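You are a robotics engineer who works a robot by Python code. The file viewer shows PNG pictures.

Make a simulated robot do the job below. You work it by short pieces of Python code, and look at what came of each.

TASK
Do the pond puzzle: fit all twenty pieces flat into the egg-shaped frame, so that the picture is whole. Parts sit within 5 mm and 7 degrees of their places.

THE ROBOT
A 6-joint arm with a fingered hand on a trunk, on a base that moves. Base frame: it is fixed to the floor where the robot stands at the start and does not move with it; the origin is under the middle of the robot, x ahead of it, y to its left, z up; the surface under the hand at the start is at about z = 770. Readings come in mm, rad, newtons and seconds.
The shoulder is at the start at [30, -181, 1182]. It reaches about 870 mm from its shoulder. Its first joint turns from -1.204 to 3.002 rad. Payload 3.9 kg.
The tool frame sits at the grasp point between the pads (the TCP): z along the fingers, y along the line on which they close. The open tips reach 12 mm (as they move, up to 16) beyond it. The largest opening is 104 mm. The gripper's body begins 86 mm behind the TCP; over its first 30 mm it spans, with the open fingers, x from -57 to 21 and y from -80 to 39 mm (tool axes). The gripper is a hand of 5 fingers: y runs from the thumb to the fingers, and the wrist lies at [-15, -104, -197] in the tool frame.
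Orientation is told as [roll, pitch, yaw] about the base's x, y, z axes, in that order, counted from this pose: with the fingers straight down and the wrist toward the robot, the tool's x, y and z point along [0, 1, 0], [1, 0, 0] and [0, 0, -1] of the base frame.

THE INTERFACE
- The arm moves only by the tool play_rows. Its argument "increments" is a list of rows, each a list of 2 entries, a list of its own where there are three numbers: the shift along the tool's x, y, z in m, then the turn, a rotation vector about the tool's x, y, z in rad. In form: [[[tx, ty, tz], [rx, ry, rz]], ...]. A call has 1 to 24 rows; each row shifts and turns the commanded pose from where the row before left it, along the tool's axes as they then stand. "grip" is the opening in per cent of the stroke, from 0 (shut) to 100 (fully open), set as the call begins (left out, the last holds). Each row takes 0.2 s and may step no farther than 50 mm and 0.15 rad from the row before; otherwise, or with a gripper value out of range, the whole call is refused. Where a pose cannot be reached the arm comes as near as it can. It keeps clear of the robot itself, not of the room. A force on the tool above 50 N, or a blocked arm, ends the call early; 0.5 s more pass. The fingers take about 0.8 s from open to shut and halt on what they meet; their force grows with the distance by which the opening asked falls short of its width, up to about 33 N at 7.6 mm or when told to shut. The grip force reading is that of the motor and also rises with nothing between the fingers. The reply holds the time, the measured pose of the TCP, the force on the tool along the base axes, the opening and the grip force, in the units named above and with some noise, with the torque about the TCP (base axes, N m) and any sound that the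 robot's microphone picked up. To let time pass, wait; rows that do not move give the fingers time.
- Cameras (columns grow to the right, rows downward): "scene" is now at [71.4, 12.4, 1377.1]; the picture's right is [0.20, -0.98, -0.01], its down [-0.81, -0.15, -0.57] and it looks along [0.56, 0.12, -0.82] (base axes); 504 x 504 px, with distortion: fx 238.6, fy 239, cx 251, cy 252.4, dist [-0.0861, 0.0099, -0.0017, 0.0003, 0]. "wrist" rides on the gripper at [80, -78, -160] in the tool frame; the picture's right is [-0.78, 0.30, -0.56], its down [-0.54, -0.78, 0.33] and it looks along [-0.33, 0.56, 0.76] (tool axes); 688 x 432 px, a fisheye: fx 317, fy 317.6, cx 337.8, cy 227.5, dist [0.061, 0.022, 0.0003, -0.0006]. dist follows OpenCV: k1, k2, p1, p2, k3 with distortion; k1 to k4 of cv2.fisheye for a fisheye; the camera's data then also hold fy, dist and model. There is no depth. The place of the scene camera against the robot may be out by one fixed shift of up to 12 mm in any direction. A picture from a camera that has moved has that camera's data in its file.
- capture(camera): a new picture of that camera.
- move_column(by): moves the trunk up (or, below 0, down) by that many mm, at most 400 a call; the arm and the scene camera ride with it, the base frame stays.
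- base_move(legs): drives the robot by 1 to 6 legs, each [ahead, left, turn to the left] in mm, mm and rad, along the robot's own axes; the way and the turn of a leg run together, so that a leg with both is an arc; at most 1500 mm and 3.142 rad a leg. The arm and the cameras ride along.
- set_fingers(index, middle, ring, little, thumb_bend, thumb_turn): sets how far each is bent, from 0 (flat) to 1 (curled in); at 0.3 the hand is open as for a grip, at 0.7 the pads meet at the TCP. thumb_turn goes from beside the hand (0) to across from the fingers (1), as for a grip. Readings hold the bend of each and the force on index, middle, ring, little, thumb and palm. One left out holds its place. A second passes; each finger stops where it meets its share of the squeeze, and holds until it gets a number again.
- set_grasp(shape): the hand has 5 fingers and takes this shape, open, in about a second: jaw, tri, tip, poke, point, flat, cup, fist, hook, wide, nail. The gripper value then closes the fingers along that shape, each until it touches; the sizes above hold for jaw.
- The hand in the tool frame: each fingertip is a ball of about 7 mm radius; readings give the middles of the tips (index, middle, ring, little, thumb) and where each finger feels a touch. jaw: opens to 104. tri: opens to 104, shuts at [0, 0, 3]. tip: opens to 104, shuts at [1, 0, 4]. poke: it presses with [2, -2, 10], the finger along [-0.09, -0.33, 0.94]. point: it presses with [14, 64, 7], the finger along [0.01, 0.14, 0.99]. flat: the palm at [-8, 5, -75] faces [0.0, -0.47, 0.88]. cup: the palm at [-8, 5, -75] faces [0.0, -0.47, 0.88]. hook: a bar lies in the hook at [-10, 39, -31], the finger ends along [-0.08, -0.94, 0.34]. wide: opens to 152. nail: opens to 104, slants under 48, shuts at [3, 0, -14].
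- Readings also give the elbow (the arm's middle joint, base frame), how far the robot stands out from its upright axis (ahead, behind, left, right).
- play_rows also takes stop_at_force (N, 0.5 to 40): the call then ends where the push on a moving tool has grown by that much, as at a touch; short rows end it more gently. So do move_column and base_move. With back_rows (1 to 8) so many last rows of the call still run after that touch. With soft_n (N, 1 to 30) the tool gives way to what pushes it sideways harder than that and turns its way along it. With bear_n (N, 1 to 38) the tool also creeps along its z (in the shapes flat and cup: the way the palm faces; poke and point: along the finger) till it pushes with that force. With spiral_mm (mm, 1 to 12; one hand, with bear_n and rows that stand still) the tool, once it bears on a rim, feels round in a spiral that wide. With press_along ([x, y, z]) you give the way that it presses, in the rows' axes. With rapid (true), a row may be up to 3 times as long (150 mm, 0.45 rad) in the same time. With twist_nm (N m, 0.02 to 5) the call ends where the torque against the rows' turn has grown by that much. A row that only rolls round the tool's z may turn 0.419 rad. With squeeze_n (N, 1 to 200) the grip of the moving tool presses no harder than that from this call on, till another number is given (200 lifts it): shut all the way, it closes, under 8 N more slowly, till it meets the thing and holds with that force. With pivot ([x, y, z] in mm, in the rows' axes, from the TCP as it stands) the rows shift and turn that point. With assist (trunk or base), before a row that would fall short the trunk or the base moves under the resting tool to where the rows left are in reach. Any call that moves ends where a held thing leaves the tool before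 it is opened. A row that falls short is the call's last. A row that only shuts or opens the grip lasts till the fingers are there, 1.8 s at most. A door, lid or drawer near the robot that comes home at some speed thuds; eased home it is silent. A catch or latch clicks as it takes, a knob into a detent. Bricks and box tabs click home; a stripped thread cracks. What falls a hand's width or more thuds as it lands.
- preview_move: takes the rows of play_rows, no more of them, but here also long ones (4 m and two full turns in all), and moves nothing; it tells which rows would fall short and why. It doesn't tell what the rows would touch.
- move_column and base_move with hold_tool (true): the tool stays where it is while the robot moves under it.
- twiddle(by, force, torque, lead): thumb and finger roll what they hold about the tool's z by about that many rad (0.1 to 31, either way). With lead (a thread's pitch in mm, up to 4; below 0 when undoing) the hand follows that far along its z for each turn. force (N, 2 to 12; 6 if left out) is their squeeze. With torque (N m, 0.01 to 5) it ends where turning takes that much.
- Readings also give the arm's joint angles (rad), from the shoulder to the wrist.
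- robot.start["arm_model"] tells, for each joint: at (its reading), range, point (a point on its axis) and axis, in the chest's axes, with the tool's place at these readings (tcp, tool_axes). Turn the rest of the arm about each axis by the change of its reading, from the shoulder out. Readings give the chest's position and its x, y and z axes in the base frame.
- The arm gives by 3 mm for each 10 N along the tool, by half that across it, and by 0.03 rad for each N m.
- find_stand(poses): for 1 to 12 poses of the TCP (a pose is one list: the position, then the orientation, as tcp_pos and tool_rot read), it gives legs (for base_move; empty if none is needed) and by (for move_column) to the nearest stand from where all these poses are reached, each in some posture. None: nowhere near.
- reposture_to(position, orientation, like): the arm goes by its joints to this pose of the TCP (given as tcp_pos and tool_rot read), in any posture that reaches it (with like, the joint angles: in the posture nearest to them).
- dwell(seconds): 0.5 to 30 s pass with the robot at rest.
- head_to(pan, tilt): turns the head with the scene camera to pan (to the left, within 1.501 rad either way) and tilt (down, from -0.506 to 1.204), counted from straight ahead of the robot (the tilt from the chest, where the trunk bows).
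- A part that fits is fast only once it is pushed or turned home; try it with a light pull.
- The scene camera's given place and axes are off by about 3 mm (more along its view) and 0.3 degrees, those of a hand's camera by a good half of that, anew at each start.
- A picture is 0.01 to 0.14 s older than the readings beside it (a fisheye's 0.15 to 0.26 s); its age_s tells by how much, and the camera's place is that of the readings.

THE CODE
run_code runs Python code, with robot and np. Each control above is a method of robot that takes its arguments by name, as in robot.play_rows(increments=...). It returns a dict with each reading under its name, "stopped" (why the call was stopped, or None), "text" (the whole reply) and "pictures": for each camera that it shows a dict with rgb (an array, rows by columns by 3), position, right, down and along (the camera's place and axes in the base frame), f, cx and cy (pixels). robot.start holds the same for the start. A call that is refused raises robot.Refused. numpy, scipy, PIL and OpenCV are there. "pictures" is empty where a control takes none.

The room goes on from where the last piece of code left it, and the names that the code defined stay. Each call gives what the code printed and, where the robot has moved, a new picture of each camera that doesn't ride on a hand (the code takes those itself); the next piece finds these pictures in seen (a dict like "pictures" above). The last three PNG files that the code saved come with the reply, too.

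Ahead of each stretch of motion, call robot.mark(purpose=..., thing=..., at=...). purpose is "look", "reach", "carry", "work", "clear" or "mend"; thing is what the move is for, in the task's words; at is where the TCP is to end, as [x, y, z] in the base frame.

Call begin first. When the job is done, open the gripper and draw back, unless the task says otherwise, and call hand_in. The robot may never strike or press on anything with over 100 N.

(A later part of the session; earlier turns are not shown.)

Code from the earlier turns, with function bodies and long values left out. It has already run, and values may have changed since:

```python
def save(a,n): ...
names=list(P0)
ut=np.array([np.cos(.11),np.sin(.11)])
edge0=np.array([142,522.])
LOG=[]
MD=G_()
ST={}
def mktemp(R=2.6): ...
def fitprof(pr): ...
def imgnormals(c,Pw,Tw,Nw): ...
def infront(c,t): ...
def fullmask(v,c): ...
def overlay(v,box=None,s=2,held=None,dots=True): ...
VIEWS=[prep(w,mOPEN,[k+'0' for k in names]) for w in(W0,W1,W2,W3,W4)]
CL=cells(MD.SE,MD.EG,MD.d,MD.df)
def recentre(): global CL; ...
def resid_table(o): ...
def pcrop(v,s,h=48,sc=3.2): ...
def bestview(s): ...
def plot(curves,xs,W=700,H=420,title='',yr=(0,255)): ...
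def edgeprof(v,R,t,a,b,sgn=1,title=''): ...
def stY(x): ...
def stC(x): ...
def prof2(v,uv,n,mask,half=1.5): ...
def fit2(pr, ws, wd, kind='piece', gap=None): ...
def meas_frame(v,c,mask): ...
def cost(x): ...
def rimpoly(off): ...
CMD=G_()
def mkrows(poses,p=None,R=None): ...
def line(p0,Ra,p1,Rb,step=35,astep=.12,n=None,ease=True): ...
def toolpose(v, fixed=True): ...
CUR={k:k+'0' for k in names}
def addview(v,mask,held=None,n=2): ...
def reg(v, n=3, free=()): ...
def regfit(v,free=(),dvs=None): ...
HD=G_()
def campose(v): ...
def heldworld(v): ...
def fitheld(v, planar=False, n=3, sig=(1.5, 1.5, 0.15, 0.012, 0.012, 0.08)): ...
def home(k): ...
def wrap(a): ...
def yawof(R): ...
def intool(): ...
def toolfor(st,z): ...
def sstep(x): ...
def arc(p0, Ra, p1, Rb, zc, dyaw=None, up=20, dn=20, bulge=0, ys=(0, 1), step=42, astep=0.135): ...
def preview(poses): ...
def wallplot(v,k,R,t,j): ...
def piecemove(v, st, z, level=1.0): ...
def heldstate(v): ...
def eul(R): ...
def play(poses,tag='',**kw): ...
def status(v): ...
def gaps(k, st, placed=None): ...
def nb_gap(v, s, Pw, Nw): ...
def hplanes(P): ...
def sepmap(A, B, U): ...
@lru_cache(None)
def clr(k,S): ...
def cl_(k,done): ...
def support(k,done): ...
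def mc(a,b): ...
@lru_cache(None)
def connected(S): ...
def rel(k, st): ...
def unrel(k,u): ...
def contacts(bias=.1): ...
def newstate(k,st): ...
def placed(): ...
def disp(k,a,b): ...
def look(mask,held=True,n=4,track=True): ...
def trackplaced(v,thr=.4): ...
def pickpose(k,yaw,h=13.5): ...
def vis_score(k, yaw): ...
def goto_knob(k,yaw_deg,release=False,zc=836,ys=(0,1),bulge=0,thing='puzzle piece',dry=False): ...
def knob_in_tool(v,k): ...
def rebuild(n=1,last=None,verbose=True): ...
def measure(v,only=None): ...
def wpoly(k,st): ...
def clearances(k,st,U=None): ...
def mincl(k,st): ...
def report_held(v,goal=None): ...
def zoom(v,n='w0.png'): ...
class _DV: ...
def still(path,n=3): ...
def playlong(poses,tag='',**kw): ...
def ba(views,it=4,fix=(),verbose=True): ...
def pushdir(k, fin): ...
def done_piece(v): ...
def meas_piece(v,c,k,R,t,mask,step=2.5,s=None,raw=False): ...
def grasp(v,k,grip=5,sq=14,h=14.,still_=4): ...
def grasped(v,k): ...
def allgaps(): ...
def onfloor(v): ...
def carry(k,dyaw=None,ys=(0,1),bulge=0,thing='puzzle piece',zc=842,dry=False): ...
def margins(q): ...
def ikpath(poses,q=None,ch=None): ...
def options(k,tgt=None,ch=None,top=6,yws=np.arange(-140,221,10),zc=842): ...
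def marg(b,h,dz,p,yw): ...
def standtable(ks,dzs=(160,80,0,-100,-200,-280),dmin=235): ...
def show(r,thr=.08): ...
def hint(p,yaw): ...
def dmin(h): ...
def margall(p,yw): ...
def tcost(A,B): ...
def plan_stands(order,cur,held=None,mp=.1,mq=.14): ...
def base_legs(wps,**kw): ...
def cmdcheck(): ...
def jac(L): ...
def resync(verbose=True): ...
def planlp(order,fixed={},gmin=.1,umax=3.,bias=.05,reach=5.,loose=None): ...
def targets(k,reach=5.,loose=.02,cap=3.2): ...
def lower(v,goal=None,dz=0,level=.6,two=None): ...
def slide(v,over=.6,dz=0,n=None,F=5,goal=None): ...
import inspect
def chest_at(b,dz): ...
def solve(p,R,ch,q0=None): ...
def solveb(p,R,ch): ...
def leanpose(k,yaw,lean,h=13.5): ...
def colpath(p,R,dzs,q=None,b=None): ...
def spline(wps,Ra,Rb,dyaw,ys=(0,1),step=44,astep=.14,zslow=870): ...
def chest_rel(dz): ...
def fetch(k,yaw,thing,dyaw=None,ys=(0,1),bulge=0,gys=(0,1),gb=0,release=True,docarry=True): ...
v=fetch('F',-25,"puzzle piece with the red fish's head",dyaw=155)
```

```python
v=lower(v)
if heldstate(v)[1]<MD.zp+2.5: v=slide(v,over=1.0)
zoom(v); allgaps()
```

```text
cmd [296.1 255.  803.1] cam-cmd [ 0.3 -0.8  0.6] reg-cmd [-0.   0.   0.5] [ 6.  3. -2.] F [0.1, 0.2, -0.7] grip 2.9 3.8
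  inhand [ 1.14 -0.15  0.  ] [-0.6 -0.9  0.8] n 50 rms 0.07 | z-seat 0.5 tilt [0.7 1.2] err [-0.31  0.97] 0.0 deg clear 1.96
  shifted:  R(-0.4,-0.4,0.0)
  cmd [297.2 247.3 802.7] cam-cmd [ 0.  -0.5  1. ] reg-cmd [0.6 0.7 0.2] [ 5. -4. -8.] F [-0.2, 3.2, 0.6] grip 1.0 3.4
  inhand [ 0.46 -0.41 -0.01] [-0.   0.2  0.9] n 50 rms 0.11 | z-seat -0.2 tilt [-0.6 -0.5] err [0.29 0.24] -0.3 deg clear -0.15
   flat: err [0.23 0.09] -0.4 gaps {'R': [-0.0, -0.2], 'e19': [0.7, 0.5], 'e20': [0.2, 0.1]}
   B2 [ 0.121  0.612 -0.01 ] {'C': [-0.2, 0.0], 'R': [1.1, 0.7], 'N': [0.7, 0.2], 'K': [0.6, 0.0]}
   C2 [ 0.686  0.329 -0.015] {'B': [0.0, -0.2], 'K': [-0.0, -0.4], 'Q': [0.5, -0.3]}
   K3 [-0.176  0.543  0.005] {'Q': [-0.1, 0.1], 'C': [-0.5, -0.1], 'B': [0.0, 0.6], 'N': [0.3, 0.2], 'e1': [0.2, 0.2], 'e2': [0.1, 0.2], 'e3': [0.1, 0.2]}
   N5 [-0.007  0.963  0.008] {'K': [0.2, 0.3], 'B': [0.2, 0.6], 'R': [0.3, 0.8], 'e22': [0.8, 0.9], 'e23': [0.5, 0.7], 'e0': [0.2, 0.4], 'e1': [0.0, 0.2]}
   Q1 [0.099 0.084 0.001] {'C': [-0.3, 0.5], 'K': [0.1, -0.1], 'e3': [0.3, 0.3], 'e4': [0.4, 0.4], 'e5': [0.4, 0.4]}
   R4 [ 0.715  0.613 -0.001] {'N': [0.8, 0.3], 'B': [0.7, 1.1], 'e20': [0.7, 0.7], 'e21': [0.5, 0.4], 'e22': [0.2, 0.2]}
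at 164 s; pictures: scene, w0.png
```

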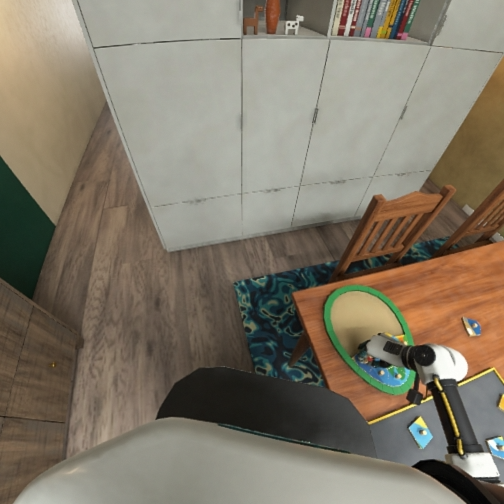

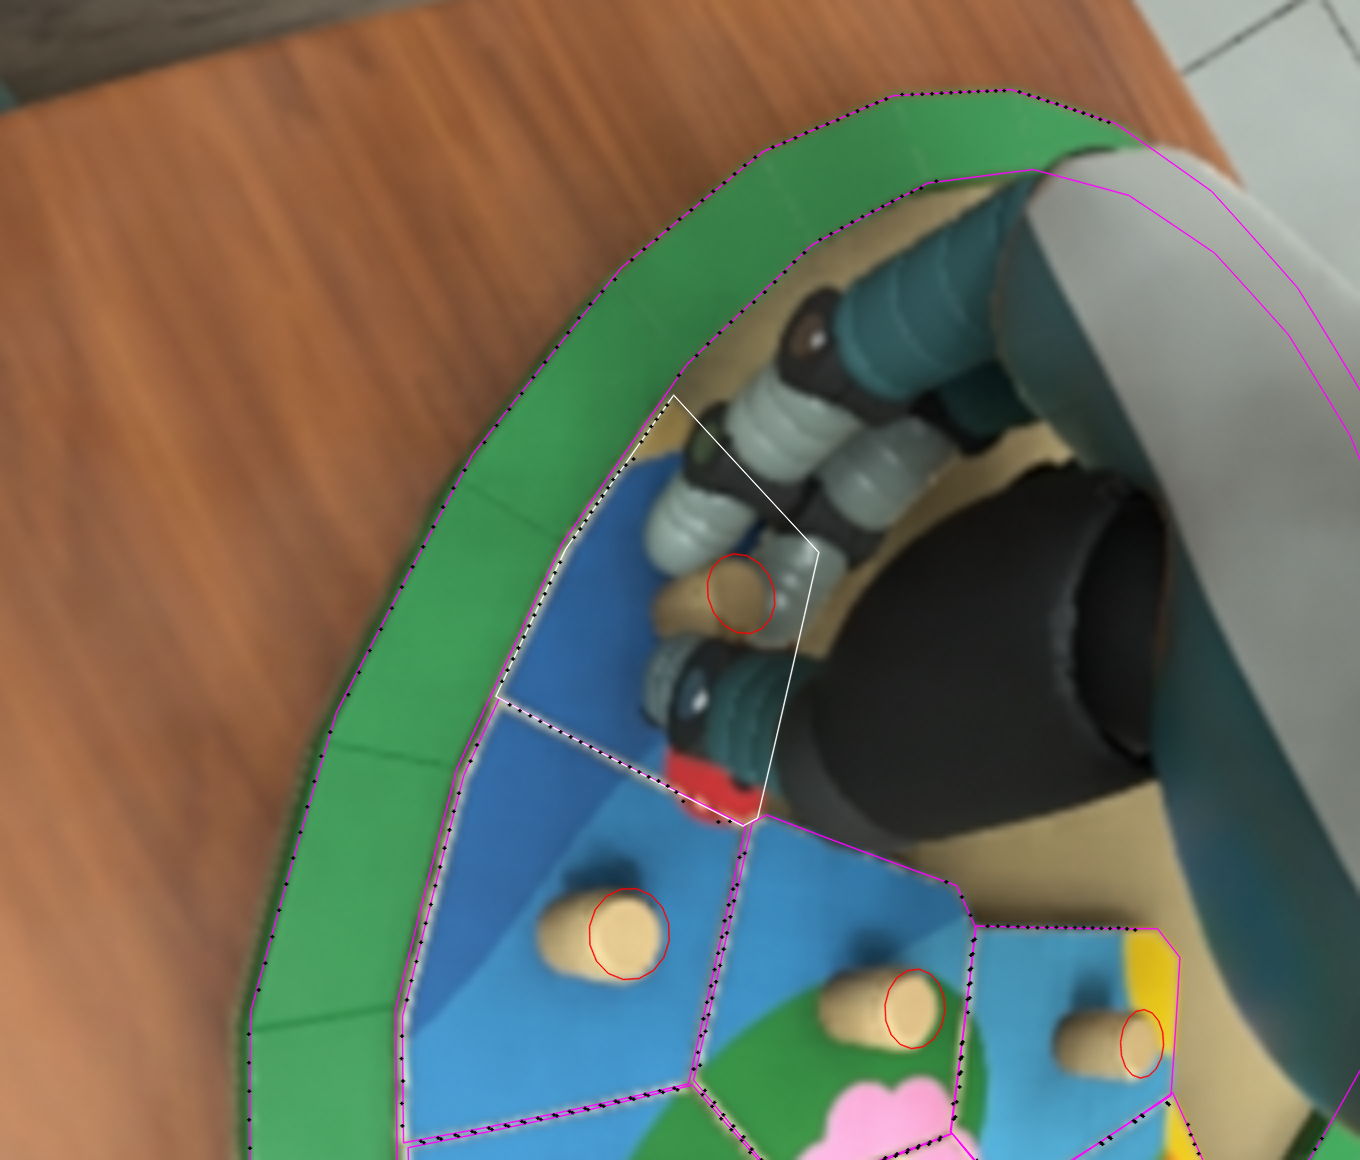

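```python
for L in LOG[-7:]: print(L['tag'],L['opening'],L['grip_force'],L['finger forces'],L['bend'],L['fingertips'][:2],L['fingertips'][4])
print([(L['tag'],L['opening'],L['grip_force']) for L in LOG if L['tag'] in('close','carry','lower','slide')])
done_piece(v)
b=LOG[-1]['robot x, y, heading']; pl=plan_stands('JGOTPSEIMLDAH',[b[0],b[1],b[2],160])
```

```text
reach 32.6 0.0 [0.0, 0.0, 0.0, 0.0, 0.0, 0.0] [0.58, 0.58, 0.95, 0.96, 0.57, 1.0] [[9.2, 22.7, 3.7], [-9.0, 22.9, 3.7]] [0.1, -23.4, 3.1]
down 32.6 0.2 [0.1, 0.0, 0.0, 0.1, 0.1, 0.1] [0.58, 0.58, 0.95, 0.96, 0.57, 1.0] [[9.2, 22.7, 3.7], [-9.0, 22.9, 3.7]] [0.1, -23.4, 3.1]
close 6.6 7.4 [4.1, 3.2, 0.0, 0.1, 5.5, 0.0] [0.69, 0.7, 1.0, 1.0, 0.67, 1.0] [[9.0, 9.0, 3.3], [-8.6, 6.2, 3.4]] [0.2, -10.7, 1.9]
carry 4.9 2.8 [3.6, 3.7, 0.0, 0.0, 2.4, 0.1] [0.68, 0.7, 0.99, 1.0, 0.67, 1.0] [[8.0, 9.1, 3.8], [-9.6, 7.3, 3.2]] [0.0, -12.2, 2.5]
carry 6.0 5.9 [1.7, 1.9, 0.1, 0.0, 2.2, 0.0] [0.69, 0.7, 0.98, 0.99, 0.66, 1.0] [[8.8, 9.1, 3.6], [-8.3, 7.4, 3.7]] [0.0, -12.2, 2.5]
lower 3.8 2.9 [3.4, 3.1, 0.0, 0.0, 3.6, 0.0] [0.68, 0.7, 0.99, 1.0, 0.67, 1.0] [[8.8, 9.1, 3.6], [-9.5, 5.4, 4.2]] [1.0, -11.1, 3.5]
slide 3.4 1.0 [1.7, 3.1, 0.0, 0.0, 0.8, 0.1] [0.67, 0.7, 0.96, 0.98, 0.68, 1.0] [[8.3, 10.2, 4.3], [-9.2, 7.7, 4.5]] [-0.2, -11.9, 2.2]
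[('carry', 4.2, 8.6), ('slide', 2.6, 6.5), ('slide', 2.8, 9.7), ('close', 15.0, 10.5), ('carry', 9.8, 14.3), ('lower', 9.8, 14.8), ('slide', 9.8, 14.3), ('close', 7.8, 8.4), ('carry', 6.1, 3.0), ('lower', 4.0, 2.9), ('slide', 5.1, 3.0), ('close', 3.8, 10.8), ('carry', 2.8, 8.5), ('lower', 3.3, 7.8), ('slide', 3.1, 8.2), ('slide', 2.5, 11.6), ('close', 6.5, 10.4), ('carry', 6.8, 7.4), ('carry', 6.8, 8.9), ('lower', 6.9, 7.2), ('slide', 6.4, 9.7), ('close', 7.4, 9.8), ('carry', 8.0, 14.3), ('carry', 7.6, 14.6), ('lower', 7.6, 13.8), ('slide', 7.4, 14.6), ('close', 6.6, 7.4), ('carry', 4.9, 2.8), ('carry', 6.0, 5.9), ('lower', 3.8, 2.9), ('slide', 3.4, 1.0)]
total 58.3
J [-68.44 -90.     1.23 160.  ] [-68.44 -90.     1.23 160.  ] [-50.   193.54   0.29   0.42]
G [-68.44 -90.     1.23 160.  ] [-68.44 -90.     1.23 160.  ] [ 30.   -19.14   0.37   0.3 ]
O [-68.44 -90.     1.23 160.  ] [-68.44 -90.     1.23 160.  ] [ 210.   -120.06    0.41    0.3 ]
T [-39.77 -90.     1.08 160.  ] [-39.77 -90.     1.08 160.  ] [-70.   125.64   0.12   0.26]
P [-39.77 -90.     1.08 160.  ] [-48.62 -10.     1.08 160.  ] [ 210.   -135.93    0.25    0.31]
S [-48.62 -10.     1.08 160.  ] [-48.62 -10.     1.08 160.  ] [-70.   146.82   0.2    0.16]
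E [-39.77 -90.     0.93  80.  ] [-191.48  190.      0.93   80.  ] [  50.   -108.18    0.11    0.19]
I [-39.77 -90.     0.93  80.  ] [-74.98 -90.     1.08  80.  ] [90.   17.51  0.37  0.16]
M [-74.98 -90.     1.08  80.  ] [-74.98 -90.     1.08  80.  ] [ 160.   -111.32    0.3     0.2 ]
L [-74.98 -90.     1.08  80.  ] [-64.22 190.     1.23  80.  ] [160.    -5.77   0.24   0.5 ]
D [-64.22 190.     1.23  80.  ] [-64.22 190.     1.23  80.  ] [-60.   222.27   0.2    0.51]
A [-64.22 190.     1.23  80.  ] [-149.53 -130.      1.23   80.  ] [20.   13.55  0.16  0.23]
H [-149.53 -130.      1.23   80.  ] [-149.53 -130.      1.23   80.  ] [ 60.   -46.73   0.28   0.33]
at 164 s; pictures: none, as the robot has not moved
```

```python
for b in([-68,-90,1.233],[-45,-90,1.233],[-45,-50,1.233],[-40,-90,1.08]):
    ch=chest_at(b,160); print(b,'d',round((edge0-b[:2])@ut))
    for k in 'JGOTP': print('  ',k,options(k,ch=ch,top=3))
```

```text
[-68, -90, 1.233] d 276
   J [(-0.002, 0.17, 130, -166, (0, 1), 0, 0.1), (-0.041, 0.16, 140, -166, (0, 1), 0, 0.13), (-0.062, 0.16, 150, -166, (0, 1), 0, 0.14)]
   G [(0.187, 0.38, 90, -19, (0, 1), 0, 0.09), (0.174, 0.39, 80, -19, (0, 1), 0, 0.1), (0.131, 0.29, 70, -19, (0, 1), -70, 0.1)]
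   O [(0.082, 0.33, 210, -120, (0, 1), 0, 0.08), (0.071, 0.32, 220, -120, (0, 1), 0, 0.08), (0.001, 0.21, 200, -120, (0, 1), 0, 0.08)]
   T []
   P []
[-45, -90, 1.233] d 253
   J [(-0.071, 0.33, -40, 194, (0, 1), 0, 0.09), (-0.075, 0.3, -30, 194, (0, 1), 0, 0.12), (-0.089, 0.11, 120, -166, (0, 1), -70, 0.1)]
   G [(0.196, 0.42, 100, -19, (0, 1), 0, 0.1), (0.187, 0.43, 90, -19, (0, 1), 0, 0.09), (0.154, 0.35, 80, -19, (0, 1), -70, 0.1)]
   O [(0.071, 0.32, 220, -120, (0, 1), 0, 0.08), (-0.033, 0.19, 210, -120, (0, 1), 0, 0.08), (-0.15, 0.06, 200, -120, (0, 1), 0, 0.08)]
   T []
   P []
[-45, -50, 1.233] d 249
   J [(-0.071, 0.37, -40, 194, (0, 1), 0, 0.09), (-0.085, 0.3, -50, 194, (0, 1), 0, 0.09), (-0.087, 0.11, 130, -166, (0, 1), -70, 0.1)]
   G [(0.022, 0.22, 10, -19, (0, 1), 0, 0.1), (0.008, 0.22, 0, -19, (0, 1), 0, 0.09), (0.001, 0.23, -20, -19, (0, 1), 0, 0.09)]
   O [(-0.245, -0.02, 220, -120, (0, 1), 0, 0.08)]
   T []
   P []
[-40, -90, 1.08] d 248
   J [(-0.133, 0.24, -40, 194, (0, 1), 0, 0.09), (-0.137, 0.24, -50, 194, (0, 1), 0, 0.09), (-0.237, 0.16, -60, 194, (0, 1), 0, 0.09)]
   G [(0.196, 0.38, 100, -19, (0, 1), 0, 0.1), (0.184, 0.3, 90, -19, (0, 1), 0, 0.09), (0.08, 0.21, 80, -19, (0, 1), 0, 0.1)]
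   O [(-0.159, 0.07, 220, -120, (0, 1), 0, 0.08), (-0.268, -0.05, 210, -120, (0, 1), 0, 0.08), (-0.451, 0.01, -80, 240, (0, 1), 0, 0.11)]
   T [(-0.283, 0.1, -70, 126, (0, 1), -70, 0.1), (-0.283, 0.07, -60, 126, (0, 1), 0, 0.09), (-0.312, 0.02, -50, 126, (0, 1), 0, 0.08)]
   P []
at 164 s; pictures: none, as the robot has not moved
```

```python
for b in([-85,-90,1.233],[-70,-115,1.233],[-90,-120,1.233],[-70,-110,1.15],[-60,-130,1.15]):
    ch=chest_at(b,160); print(b,'d',round((edge0-b[:2])@ut))
    for k in 'JGOTP': print('  ',k,options(k,ch=ch,top=2))
```

```text
[-85, -90, 1.233] d 293
   J [(0.03, 0.2, 130, -166, (0, 1), 0, 0.1), (0.022, 0.22, 140, -166, (0, 1), 0, 0.13)]
   G [(0.174, 0.39, 80, -19, (0, 1), 0, 0.1), (0.163, 0.33, 70, -19, (0, 1), 0, 0.1)]
   O [(0.091, 0.32, 200, -120, (0, 1), 0, 0.08), (0.082, 0.36, 210, -120, (0, 1), 0, 0.08)]
   T []
   P []
[-70, -115, 1.233] d 281
   J [(-0.046, 0.16, 140, -166, (0, 1), 0, 0.13), (-0.068, 0.15, 150, -166, (0, 1), 0, 0.14)]
   G [(0.187, 0.36, 90, -19, (0, 1), 0, 0.09), (0.174, 0.47, 80, -19, (0, 1), 0, 0.1)]
   O [(0.082, 0.35, 210, -120, (0, 1), 0, 0.08), (0.047, 0.28, 220, -120, (0, 1), 0, 0.08)]
   T []
   P []
[-90, -120, 1.233] d 301
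   J [(-0.008, 0.21, 150, -166, (0, 1), 0, 0.14), (-0.111, 0.09, 140, -166, (0, 1), 0, 0.13)]
   G [(0.174, 0.34, 80, -19, (0, 1), 0, 0.1), (0.163, 0.44, 70, -19, (0, 1), 0, 0.1)]
   O [(0.079, 0.3, 210, -120, (0, 1), 0, 0.08), (0.006, 0.24, 220, -120, (0, 1), 0, 0.08)]
   T []
   P []
[-70, -110, 1.15] d 280
   J [(-0.175, 0.03, 140, -166, (0, 1), 0, 0.13), (-0.199, 0.02, 150, -166, (0, 1), 0, 0.14)]
   G [(0.187, 0.3, 90, -19, (0, 1), 0, 0.09), (0.174, 0.41, 80, -19, (0, 1), 0, 0.1)]
   O [(-0.013, 0.2, 210, -120, (0, 1), 0, 0.08), (-0.067, 0.14, 200, -120, (0, 1), 0, 0.08)]
   T []
   P []
[-60, -130, 1.15] d 272
   J [(-0.23, 0.16, -60, 194, (0, 1), 0, 0.09), (-0.239, -0.02, 150, -166, (0, 1), 0, 0.14)]
   G [(0.187, 0.39, 90, -19, (0, 1), 0, 0.09), (0.174, 0.37, 80, -19, (0, 1), 0, 0.1)]
   O [(-0.053, 0.16, 210, -120, (0, 1), 0, 0.08), (-0.095, 0.11, 200, -120, (0, 1), 0, 0.08)]
   T []
   P []
at 164 s; pictures: none, as the robot has not moved
```

```python
def fetch(k,yaw,thing,dyaw=None,ys=(0,1),bulge=0,gys=(0,1),gb=0,release=True,docarry=True,grip=2.5):
    v=goto_knob(k,yaw,release=release,thing=thing,ys=gys,bulge=gb)
    if v is None: return None
    rebuild(1,1,verbose=False); d=knob_in_tool(v,k); print('  knob',d.round(1))
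    if np.abs(d[:2]-[0,1.8]).max()>8 or abs(d[2]-42)>6: save(overlay(v),'w0.png'); return v
    w=grasp(v,k,grip=grip,sq=14); zoom(w,'w1.png')
    if not docarry: return w
    targets(k); v=carry(k,thing=thing,dyaw=dyaw,ys=ys,bulge=bulge)
    if v is None: return w
    rebuild(1,2); targets(k); report_held(v,HD.drop); zoom(v); allgaps()
    return v
def letgo(z=838):
    p=CMD.p.copy(); R=CMD.R; p1=np.r_[p[:2],z]
    robot.mark(purpose='clear',thing='the placed puzzle piece',at=[float(x) for x in p1])
    play([(p,R)],'open',grip=30); play([(p+(p1-p)*u,R) for u in(.22,.6,1)],'lift',grip=30)
def drive(wps,k,yaw,thing,purpose='reach',**kw):
    at=pickpose(k,np.radians(yaw))[0] if purpose=='reach' else toolfor(HD.fin,MD.zp)[0]
    robot.mark(purpose=purpose,thing=thing,at=[float(x) for x in at]); r=base_legs(wps,**kw); resync(); return r
th="puzzle piece with the red fish's body"
letgo(); r=drive([(-82,-88,1.233)],'J',135,th); o=options('J'); print(o)
```

```text
base [-82.9   -86.6     1.234] d 290 cmd [268.8  99.1 838. ] read [268.8, 94.8, 837.9] t 168.1
  resync [ 1.  -2.5  1. ] [ 5.7 -0.2 -0.8]
[(0.035, 0.24, 140, -166, (0, 1), 0, 0.13), (0.029, 0.2, 130, -166, (0, 1), 0, 0.1), (0.017, 0.24, 150, -166, (0, 1), 0, 0.14), (-0.033, 0.21, 160, -166, (0, 1), 0, 0.16), (-0.083, 0.3, -50, 194, (0, 1), 0, 0.09), (-0.167, 0.01, 120, -166, (0, 1), 0, 0.1)]
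at 168 s; pictures: scene
```

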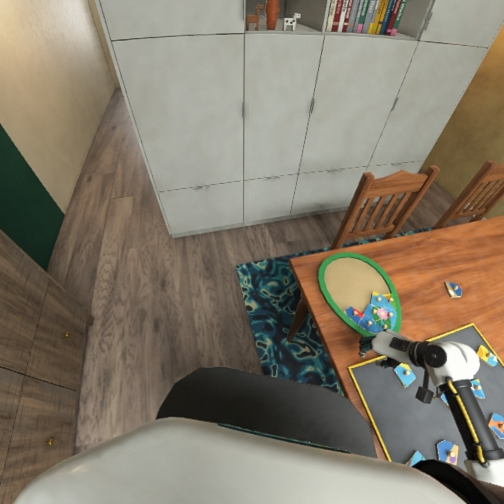

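```python
v=fetch('J',140,th,dyaw=-166,release=False)
```

```text
cmd [495.5 -56.9 828.4] cam-cmd [ 0.8 -0.9  1. ] reg-cmd [ 2.2 -0.4  0.5] [  1. -11.  -6.] F [0.0, 0.4, 0.1] grip 0.2 30.9
  knob [ 1.3  3.9 42.4]
  grip 6.9 4.2 [4.8, 6.7, 0.0, 0.0, 6.1, 0.1] [0.8, -0.3, 0.5] 175.5
  grasp turned it -1.3 deg; sd [0.079 0.082 0.007] n 33 rms 0.08 in tool [-2.5  2.3 14.4]
  plan J final [ 1.167  0.613 -0.   ] (as they lie [ 0.832  0.592 -0.01 ] ) drop off [-0.708  4.63   0.   ] clear 3.26 viol 0.0 last [1.0, 1.2, 1.5] [1.0, 1.5, 1.5]
   final gaps {'B': [-0.6, -0.1], 'F': [0.6, 0.9]}
  carry (0, 1) 0 842 margin 0.23 end 0.24
  shifted:  F(-0.0,-0.5,0.1) K(0.2,-1.2,-0.1) Q(-0.5,-0.5,-0.6)
  BA n 18478 px 0.106 EG [165.01 118.47   0.2 ]; d [0.26]; df [0.53]; zr [787.03]; wr [21.13]; zt [786.56]; zb [780.67]; zp [789.27]; he [-1.34  1.7  -1.16  2.61 -3.44 -0.09]; fr [360.46 326.67  -1.46]
  plan J final [ 1.234  0.727 -0.   ] (as they lie [ 0.852  0.693 -0.01 ] ) drop off [-1.026  4.376  0.   ] clear 3.25 viol 0.0 last [1.0, 1.4, 1.5] [1.0, 1.5, 1.6]
   final gaps {'B': [-0.6, -0.2], 'F': [1.0, 1.2]}
  cmd [327.3 289.  817.5] cam-cmd [ 0.6 -2.   0.8] reg-cmd [ 1.7 -0.8  0.8] [ 3. -1.  1.] F [-0.4, -0.6, 0.2] grip 1.1 2.7
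  inhand [-1.34 -1.21 -0.36] [-0.2 -1.1  1.2] n 33 rms 0.12 | z-seat 14.4 tilt [0.  0.9] err [0.9  0.77] 1.3 deg clear 2.69
   B2 [ 0.203  0.6   -0.01 ] {'C': [0.0, 0.1], 'R': [1.1, 0.7], 'N': [0.6, 0.2], 'K': [1.3, 0.6]}
   C2 [ 0.779  0.505 -0.012] {'B': [0.1, 0.0], 'K': [1.1, 0.7], 'Q': [-0.5, -0.6]}
   F2 [ 1.874  0.512 -0.004] {'R': [-0.0, -0.2], 'e19': [0.4, 0.3], 'e20': [0.0, -0.1]}
   K4 [1.064 0.67  0.008] {'Q': [-0.2, 0.6], 'C': [0.7, 1.1], 'B': [0.7, 1.3], 'N': [-0.3, -0.2], 'e1': [-0.9, -0.9], 'e2': [-0.9, -0.6], 'e3': [-0.5, -0.4]}
   N5 [0.067 0.914 0.007] {'K': [-0.2, -0.3], 'B': [0.2, 0.6], 'R': [0.1, 0.5], 'e22': [0.8, 0.9], 'e23': [0.5, 0.7], 'e0': [0.2, 0.4], 'e1': [0.0, 0.2]}
   Q2 [ 0.486 -0.496 -0.011] {'C': [-0.6, -0.5], 'K': [0.6, -0.1], 'e3': [1.1, 0.9], 'e4': [1.0, 0.5], 'e5': [0.6, 0.5]}
   R4 [ 0.969  0.736 -0.   ] {'N': [0.5, 0.1], 'B': [0.7, 1.1], 'F': [-0.2, -0.0], 'e20': [0.7, 0.7], 'e21': [0.5, 0.4], 'e22': [0.1, 0.1]}
at 183 s; pictures: scene, w1.png, w0.png
```

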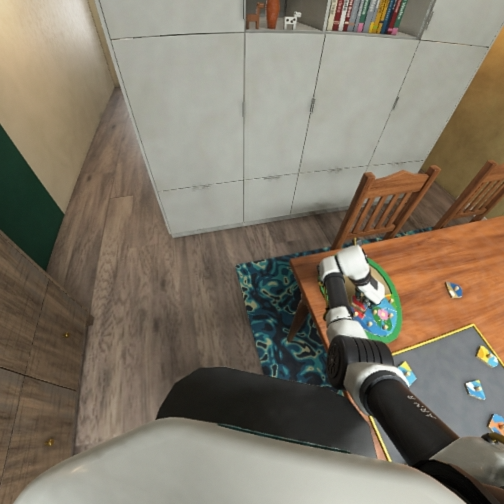

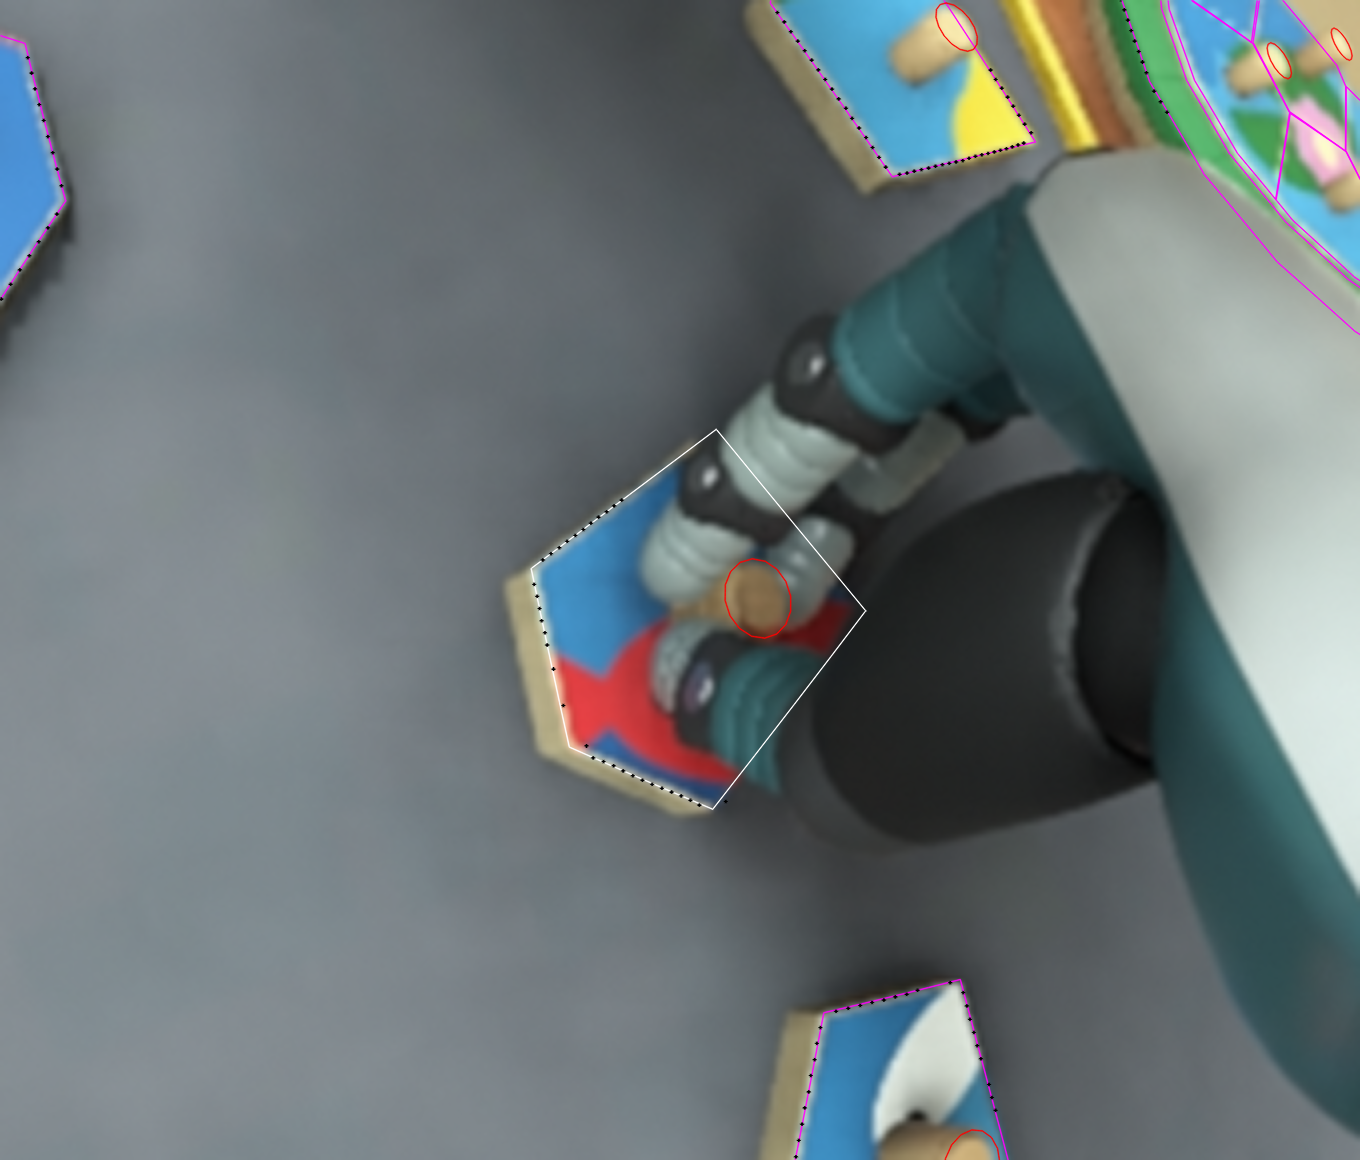

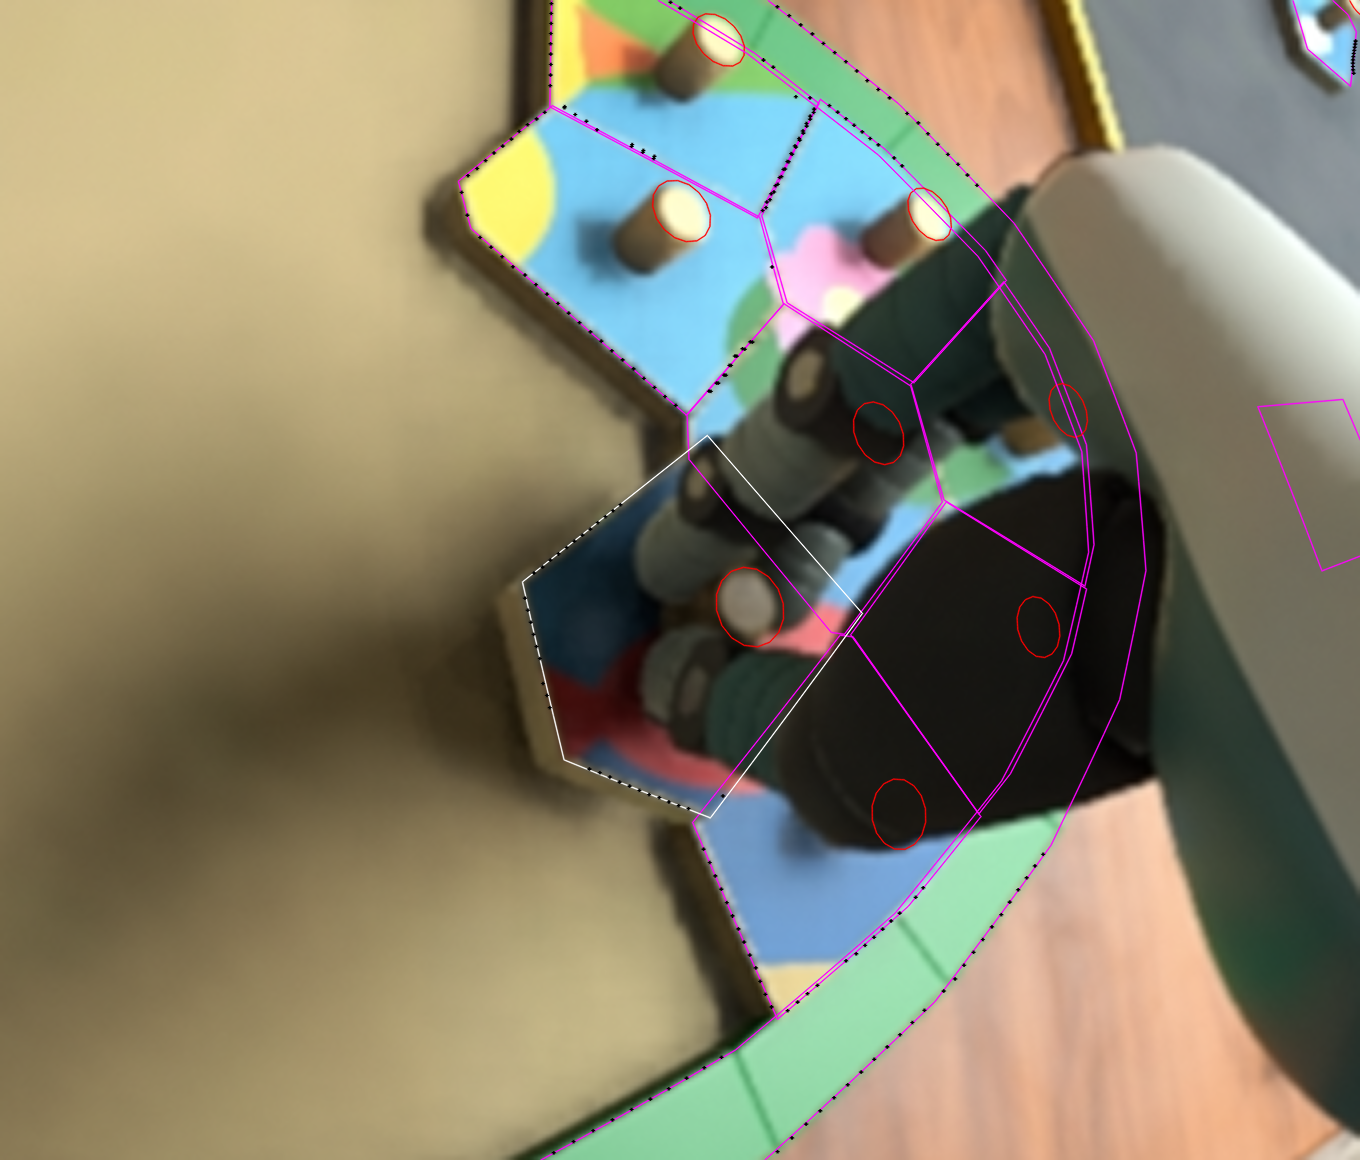

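```python
for L in LOG[-4:]: print(L['tag'],L['opening'],L['grip_force'],L['finger forces'],L['bend'],L['fingertips'][:2],L['fingertips'][4],L['touch'])
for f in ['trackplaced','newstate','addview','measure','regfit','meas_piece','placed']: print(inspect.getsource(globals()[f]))
```

```text
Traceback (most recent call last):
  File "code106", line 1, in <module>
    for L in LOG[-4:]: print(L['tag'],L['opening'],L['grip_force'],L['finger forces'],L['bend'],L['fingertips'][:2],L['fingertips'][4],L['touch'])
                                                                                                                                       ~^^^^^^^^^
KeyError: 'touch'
at 183 s; pictures: none, as the robot has not moved
```

```python
def revert(k,old):
    s=CUR[k]
    for w in VIEWS:
        if s in w['states']:
            w['states'][w['states'].index(s)]=old
            if s in w.get('m',{}): w['m'][old]=w['m'].pop(s)
    del ST[s]; CUR[k]=old
revert('K','K3'); revert('Q','Q1')
TRK=set('F')
def nbrs(k): return {names[j] for j in CL[k][1] if j<20}
def trackplaced(v,thr=.4):
    ps=[s for s in v['states'] if s[1]!='0' and s in v['m'] and s[0] in TRK]
    if not ps: return
    old={s:ST[s].copy() for s in ps}
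    for i in range(3): regfit(v,ps); measure(v,only=ps)
    ps2=[s for s in ps if s in v['m']]; regfit(v,ps2); msg=''; new_={s:ST[s].copy() for s in ps}
    for s in ps: ST[s]=old[s]
    for s in ps2:
        i=6+3*ps2.index(s); C=v['cov'][i:i+3,i:i+3]; d=new_[s]-old[s]
        Ci=np.linalg.inv(C); K=np.linalg.solve(Ci+np.diag(1/np.array([1,1,.02])**2),Ci); d=K@d
        rim=min([min(g) for e,g in gaps(s[0],old[s]+d).items() if e[0]=='e']+[9])
        if disp(s[0],old[s]+d,old[s])>thr and d@np.linalg.solve(C+np.diag(np.array([.1,.1,.003])**2),d)>14:
            if rim<-.35: msg+=' (%s: into rim, ignored)'%s[0]; continue
            s2=newstate(s[0],old[s]+d); v['states'][v['states'].index(s)]=s2; v['m'][s2]=v['m'].pop(s); msg+=' %s(%.1f,%.1f,%.1f)'%(s[0],d[0],d[1],np.degrees(d[2]))
    regfit(v)
    if msg: print('  shifted:',msg)
def touchset(k):
    n1=nbrs(k); TRK.clear(); TRK.update(n1|{k})
    for x in n1:
        if CUR[x] and CUR[x][1]!='0': TRK.update(nbrs(x))
rebuild(1,1); targets('J'); report_held(v,HD.drop); allgaps(); touchset('J')
v=lower(v)
if heldstate(v)[1]<MD.zp+2.5: v=slide(v,over=.8)
zoom(v); allgaps()
```

```text
BA n 18484 px 0.107 EG [165.06 118.49   0.2 ]; d [0.27]; df [0.54]; zr [787.04]; wr [21.14]; zt [786.56]; zb [780.69]; zp [789.34]; he [-1.37  1.69 -1.2   2.52 -3.48 -0.08]; fr [360.41 326.73  -1.46]
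  plan J final [ 1.254  0.784 -0.   ] (as they lie [ 0.79   0.857 -0.01 ] ) drop off [-1.079  4.318  0.   ] clear 3.23 viol 0.0 last [1.0, 1.4, 1.5] [1.1, 1.5, 1.6]
   final gaps {'B': [-0.6, -0.2], 'F': [1.0, 1.2]}
  cmd [327.3 289.  817.5] cam-cmd [ 0.6 -2.   0.8] reg-cmd [ 1.7 -0.7  0.9] [3. 0. 1.] F [-0.4, -0.6, 0.2] grip 1.1 2.7
  inhand [-1.32 -1.22 -0.36] [-0.2 -1.1  1.2] n 33 rms 0.13 | z-seat 14.5 tilt [0.  0.9] err [0.98 0.95] 1.2 deg clear 2.78
   B2 [ 0.246  0.605 -0.01 ] {'C': [0.1, 0.2], 'R': [1.1, 0.7], 'N': [0.6, 0.2], 'K': [0.6, 0.1]}
   C2 [ 0.75   0.531 -0.011] {'B': [0.2, 0.1], 'K': [-0.0, -0.3], 'Q': [0.3, -0.3]}
   F2 [ 1.823  0.562 -0.004] {'R': [0.0, -0.1], 'e19': [0.5, 0.4], 'e20': [0.1, -0.0]}
   K3 [0.011 0.497 0.004] {'Q': [-0.1, 0.1], 'C': [-0.3, -0.0], 'B': [0.1, 0.6], 'N': [0.3, 0.2], 'e1': [0.2, 0.2], 'e2': [0.1, 0.2], 'e3': [0.1, 0.2]}
   N5 [0.092 0.905 0.007] {'K': [0.2, 0.3], 'B': [0.2, 0.6], 'R': [0.1, 0.5], 'e22': [0.8, 0.9], 'e23': [0.5, 0.7], 'e0': [0.2, 0.4], 'e1': [0.0, 0.1]}
   Q1 [0.374 0.064 0.   ] {'C': [-0.3, 0.3], 'K': [0.1, -0.1], 'e3': [0.3, 0.3], 'e4': [0.3, 0.3], 'e5': [0.4, 0.4]}
   R4 [ 0.999  0.74  -0.   ] {'N': [0.5, 0.1], 'B': [0.7, 1.1], 'F': [-0.1, 0.0], 'e20': [0.7, 0.7], 'e21': [0.4, 0.4], 'e22': [0.1, 0.1]}
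  shifted:  (K: into rim, ignored)
  cmd [326.3 287.9 803.1] cam-cmd [0.5 0.6 1.2] reg-cmd [1.  0.2 1.1] [ 4. -1. -1.] F [-0.7, 0.4, 0.5] grip 4.1 3.9
  inhand [-1.51 -0.83 -0.07] [-0.2 -0.6 -1.3] n 34 rms 0.14 | z-seat 0.4 tilt [ 0.  -0.2] err [-0.31  1.25] -2.6 deg clear 2.82
  shifted:  (K: into rim, ignored)
  cmd [328.2 281.8 802.6] cam-cmd [ 0.9 -0.3  0.5] reg-cmd [ 1.6 -0.5  1.3] [ 5. -2. -5.] F [-1.1, 1.4, 0.6] grip 1.4 2.4
  inhand [-1.79 -1.62 -0.15] [-0.  -0.1 -0.7] n 36 rms 0.12 | z-seat 0.1 tilt [-0.1 -0.6] err [ 0.31 -0.98] 0.4 deg clear -1.64
   flat: err [ 0.33 -1.14] 0.2 gaps {'B': [-1.7, -1.2], 'F': [0.4, 0.7]}
   B2 [ 0.246  0.605 -0.01 ] {'C': [0.1, 0.2], 'R': [1.1, 0.7], 'N': [0.6, 0.2], 'K': [0.6, 0.1]}
   C2 [ 0.75   0.531 -0.011] {'B': [0.2, 0.1], 'K': [-0.0, -0.3], 'Q': [0.3, -0.3]}
   F2 [ 1.823  0.562 -0.004] {'R': [0.0, -0.1], 'e19': [0.5, 0.4], 'e20': [0.1, -0.0]}
   K3 [0.011 0.497 0.004] {'Q': [-0.1, 0.1], 'C': [-0.3, -0.0], 'B': [0.1, 0.6], 'N': [0.3, 0.2], 'e1': [0.2, 0.2], 'e2': [0.1, 0.2], 'e3': [0.1, 0.2]}
   N5 [0.092 0.905 0.007] {'K': [0.2, 0.3], 'B': [0.2, 0.6], 'R': [0.1, 0.5], 'e22': [0.8, 0.9], 'e23': [0.5, 0.7], 'e0': [0.2, 0.4], 'e1': [0.0, 0.1]}
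   Q1 [0.374 0.064 0.   ] {'C': [-0.3, 0.3], 'K': [0.1, -0.1], 'e3': [0.3, 0.3], 'e4': [0.3, 0.3], 'e5': [0.4, 0.4]}
   R4 [ 0.999  0.74  -0.   ] {'N': [0.5, 0.1], 'B': [0.7, 1.1], 'F': [-0.1, 0.0], 'e20': [0.7, 0.7], 'e21': [0.4, 0.4], 'e22': [0.1, 0.1]}
at 188 s; pictures: scene, w0.png
```

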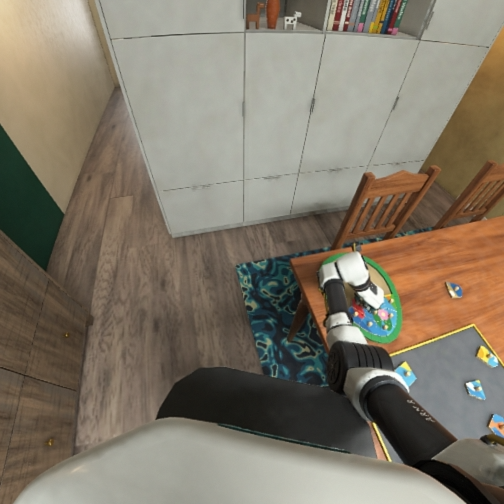

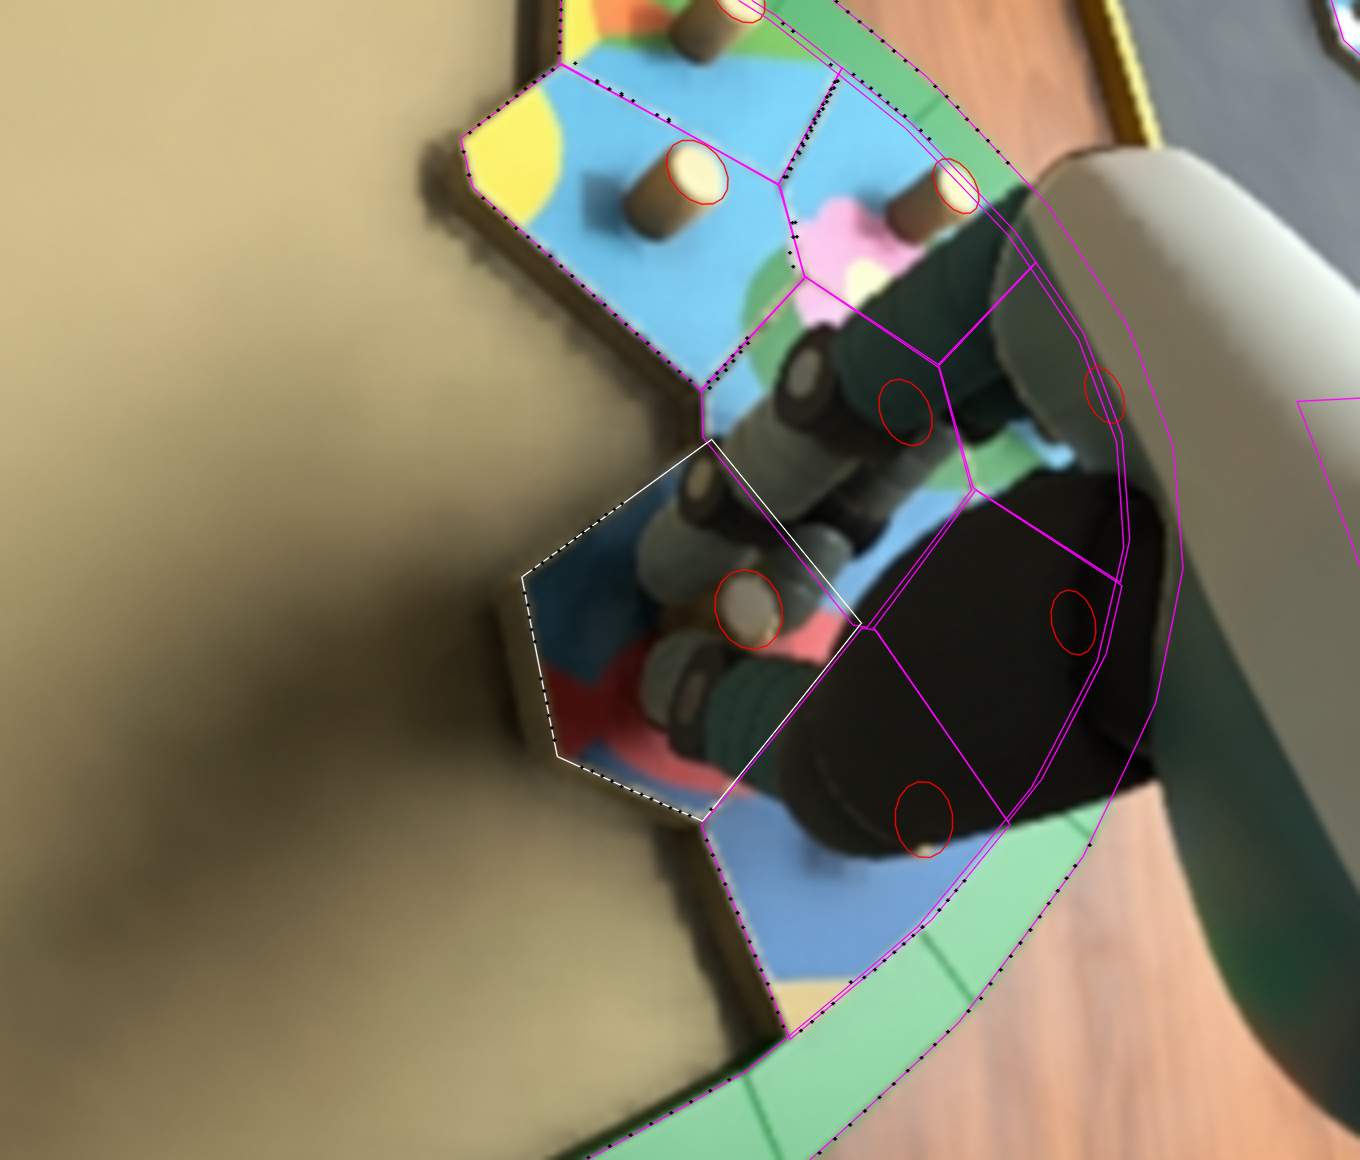

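```python
done_piece(v); print(np.degrees(yawof(CMD.R)))
for k in 'GO': print(k,options(k,top=10))
```

```text
-24.172073393762513
G [(0.19, 0.3, 10, -19, (0, 1), 0, 0.1), (0.169, 0.38, 20, -19, (0, 1), 0, 0.11), (0.13, 0.34, 30, -19, (0, 1), 0, 0.16), (0.123, 0.32, 70, -19, (0, 1), 0, 0.1), (0.113, 0.37, 80, -19, (0, 1), 0, 0.1), (0.082, 0.18, 0, -19, (0, 1), 0, 0.09), (0.061, 0.23, 60, -19, (0, 1), 0, 0.1), (0.05, 0.24, 40, -19, (0, 1), 0, 0.17), (-0.013, 0.18, 50, -19, (0, 1), 0, 0.17)]
O [(-0.08, 0.33, 200, -120, (0, 1), 0, 0.08), (-0.088, 0.35, 210, -120, (0, 1), 0, 0.08), (-0.143, 0.26, 220, -120, (0, 1), 0, 0.08), (-0.235, 0.12, 180, -120, (0, 1), 0, 0.08), (-0.276, 0.01, -80, 240, (0, 1), 0, 0.11), (-0.296, 0.05, 170, -120, (0, 1), 0, 0.08), (-0.331, 0.0, 160, -120, (0, 1), 0, 0.08), (-0.366, -0.02, 150, -120, (0, 1), -70, 0.08)]
at 188 s; pictures: none, as the robot has not moved
```

```python
v=fetch('G',80,"puzzle piece with the white ripple",dyaw=-19)
```

```text
cmd [591.6 -46.8 828.6] cam-cmd [4.6 3.  3.4] reg-cmd [3.9 3.8 3.4] [  4. -11.  -6.] F [0.2, -0.5, 0.3] grip 0.0 31.7
  knob [ 3.8 -2.8 45.4]
  grip 9.8 9.0 [3.4, 4.6, 0.0, 0.0, 7.1, 0.1] [0.9, 0.9, -0.7] 197.0
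  grasp turned it -4.7 deg; sd [0.071 0.056 0.004] n 35 rms 0.06 in tool [-0.8  3.2 13. ]
  plan G final [ 1.697  0.531 -0.   ] (as they lie [ 0.913  0.959 -0.   ] ) drop off [-0.612  5.427  0.   ] clear 3.27 viol 0.0 last [1.0, 1.5, 1.6] [1.2, 1.5, 1.6]
   final gaps {'B': [-0.9, -0.8], 'C': [-0.2, 0.2], 'J': [0.6, 0.5]}
  carry (0, 1) 0 842 margin 0.4 end 0.55
  shifted:  B(-0.0,-0.7,0.8) J(-0.7,0.5,0.5)
  BA n 20175 px 0.109 EG [165.3 118.6   0.2]; d [0.28]; df [0.57]; zr [786.99]; wr [21.17]; zt [786.49]; zb [780.78]; zp [789.34]; he [-1.32  1.54 -1.28  2.54 -3.51 -0.33]; fr [360.33 327.14  -1.46]
  plan G final [ 1.753  0.568 -0.   ] (as they lie [ 1.456  0.711 -0.003] ) drop off [-0.692  5.211  0.   ] clear 3.22 viol 0.0 last [1.2, 1.5, 1.7] [1.2, 1.5, 1.7]
   final gaps {'B': [-0.2, -0.3], 'C': [-0.2, 0.2], 'J': [1.1, 0.5]}
  cmd [362.2 311.5 816.3] cam-cmd [ 0.3 -0.5  2.2] reg-cmd [ 0.7 -0.9  1.4] [ 4. -6. -2.] F [0.4, -0.1, 0.3] grip 10.1 9.3
  inhand [0.38 0.59 0.03] [ 0.1 -0.2 -4.4] n 34 rms 0.09 | z-seat 15.5 tilt [-0.5 -0.1] err [ 1.48 -1.09] -4.5 deg clear -0.30
   B3 [0.914 0.345 0.006] {'C': [0.5, 1.0], 'J': [0.2, -0.1], 'R': [0.2, 0.5], 'N': [-0.1, -0.1], 'K': [0.3, 0.4]}
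   C2 [ 0.826  0.584 -0.008] {'B': [1.0, 0.5], 'K': [0.0, -0.2], 'Q': [0.1, -0.2]}
   F2 [ 1.823  0.537 -0.002] {'R': [0.1, 0.0], 'J': [0.8, 0.1], 'e19': [0.5, 0.4], 'e20': [0.1, 0.0]}
   J2 [1.678 0.2   0.012] {'B': [-0.1, 0.2], 'F': [0.1, 0.8]}
   K3 [0.163 0.46  0.002] {'Q': [-0.0, 0.1], 'C': [-0.2, 0.0], 'B': [0.4, 0.3], 'N': [0.3, 0.1], 'e1': [0.1, 0.1], 'e2': [0.1, 0.1], 'e3': [0.1, 0.1]}
   N5 [0.16  0.867 0.006] {'K': [0.1, 0.3], 'B': [-0.1, -0.1], 'R': [0.1, 0.4], 'e22': [0.8, 0.9], 'e23': [0.5, 0.6], 'e0': [0.2, 0.3], 'e1': [-0.0, 0.1]}
   Q1 [ 0.521  0.042 -0.   ] {'C': [-0.2, 0.1], 'K': [0.1, -0.0], 'e3': [0.3, 0.3], 'e4': [0.3, 0.3], 'e5': [0.4, 0.4]}
   R4 [ 1.109  0.739 -0.   ] {'N': [0.4, 0.1], 'B': [0.5, 0.3], 'F': [0.0, 0.1], 'e20': [0.6, 0.6], 'e21': [0.4, 0.4], 'e22': [0.1, 0.1]}
at 201 s; pictures: scene, w1.png, w0.png
```

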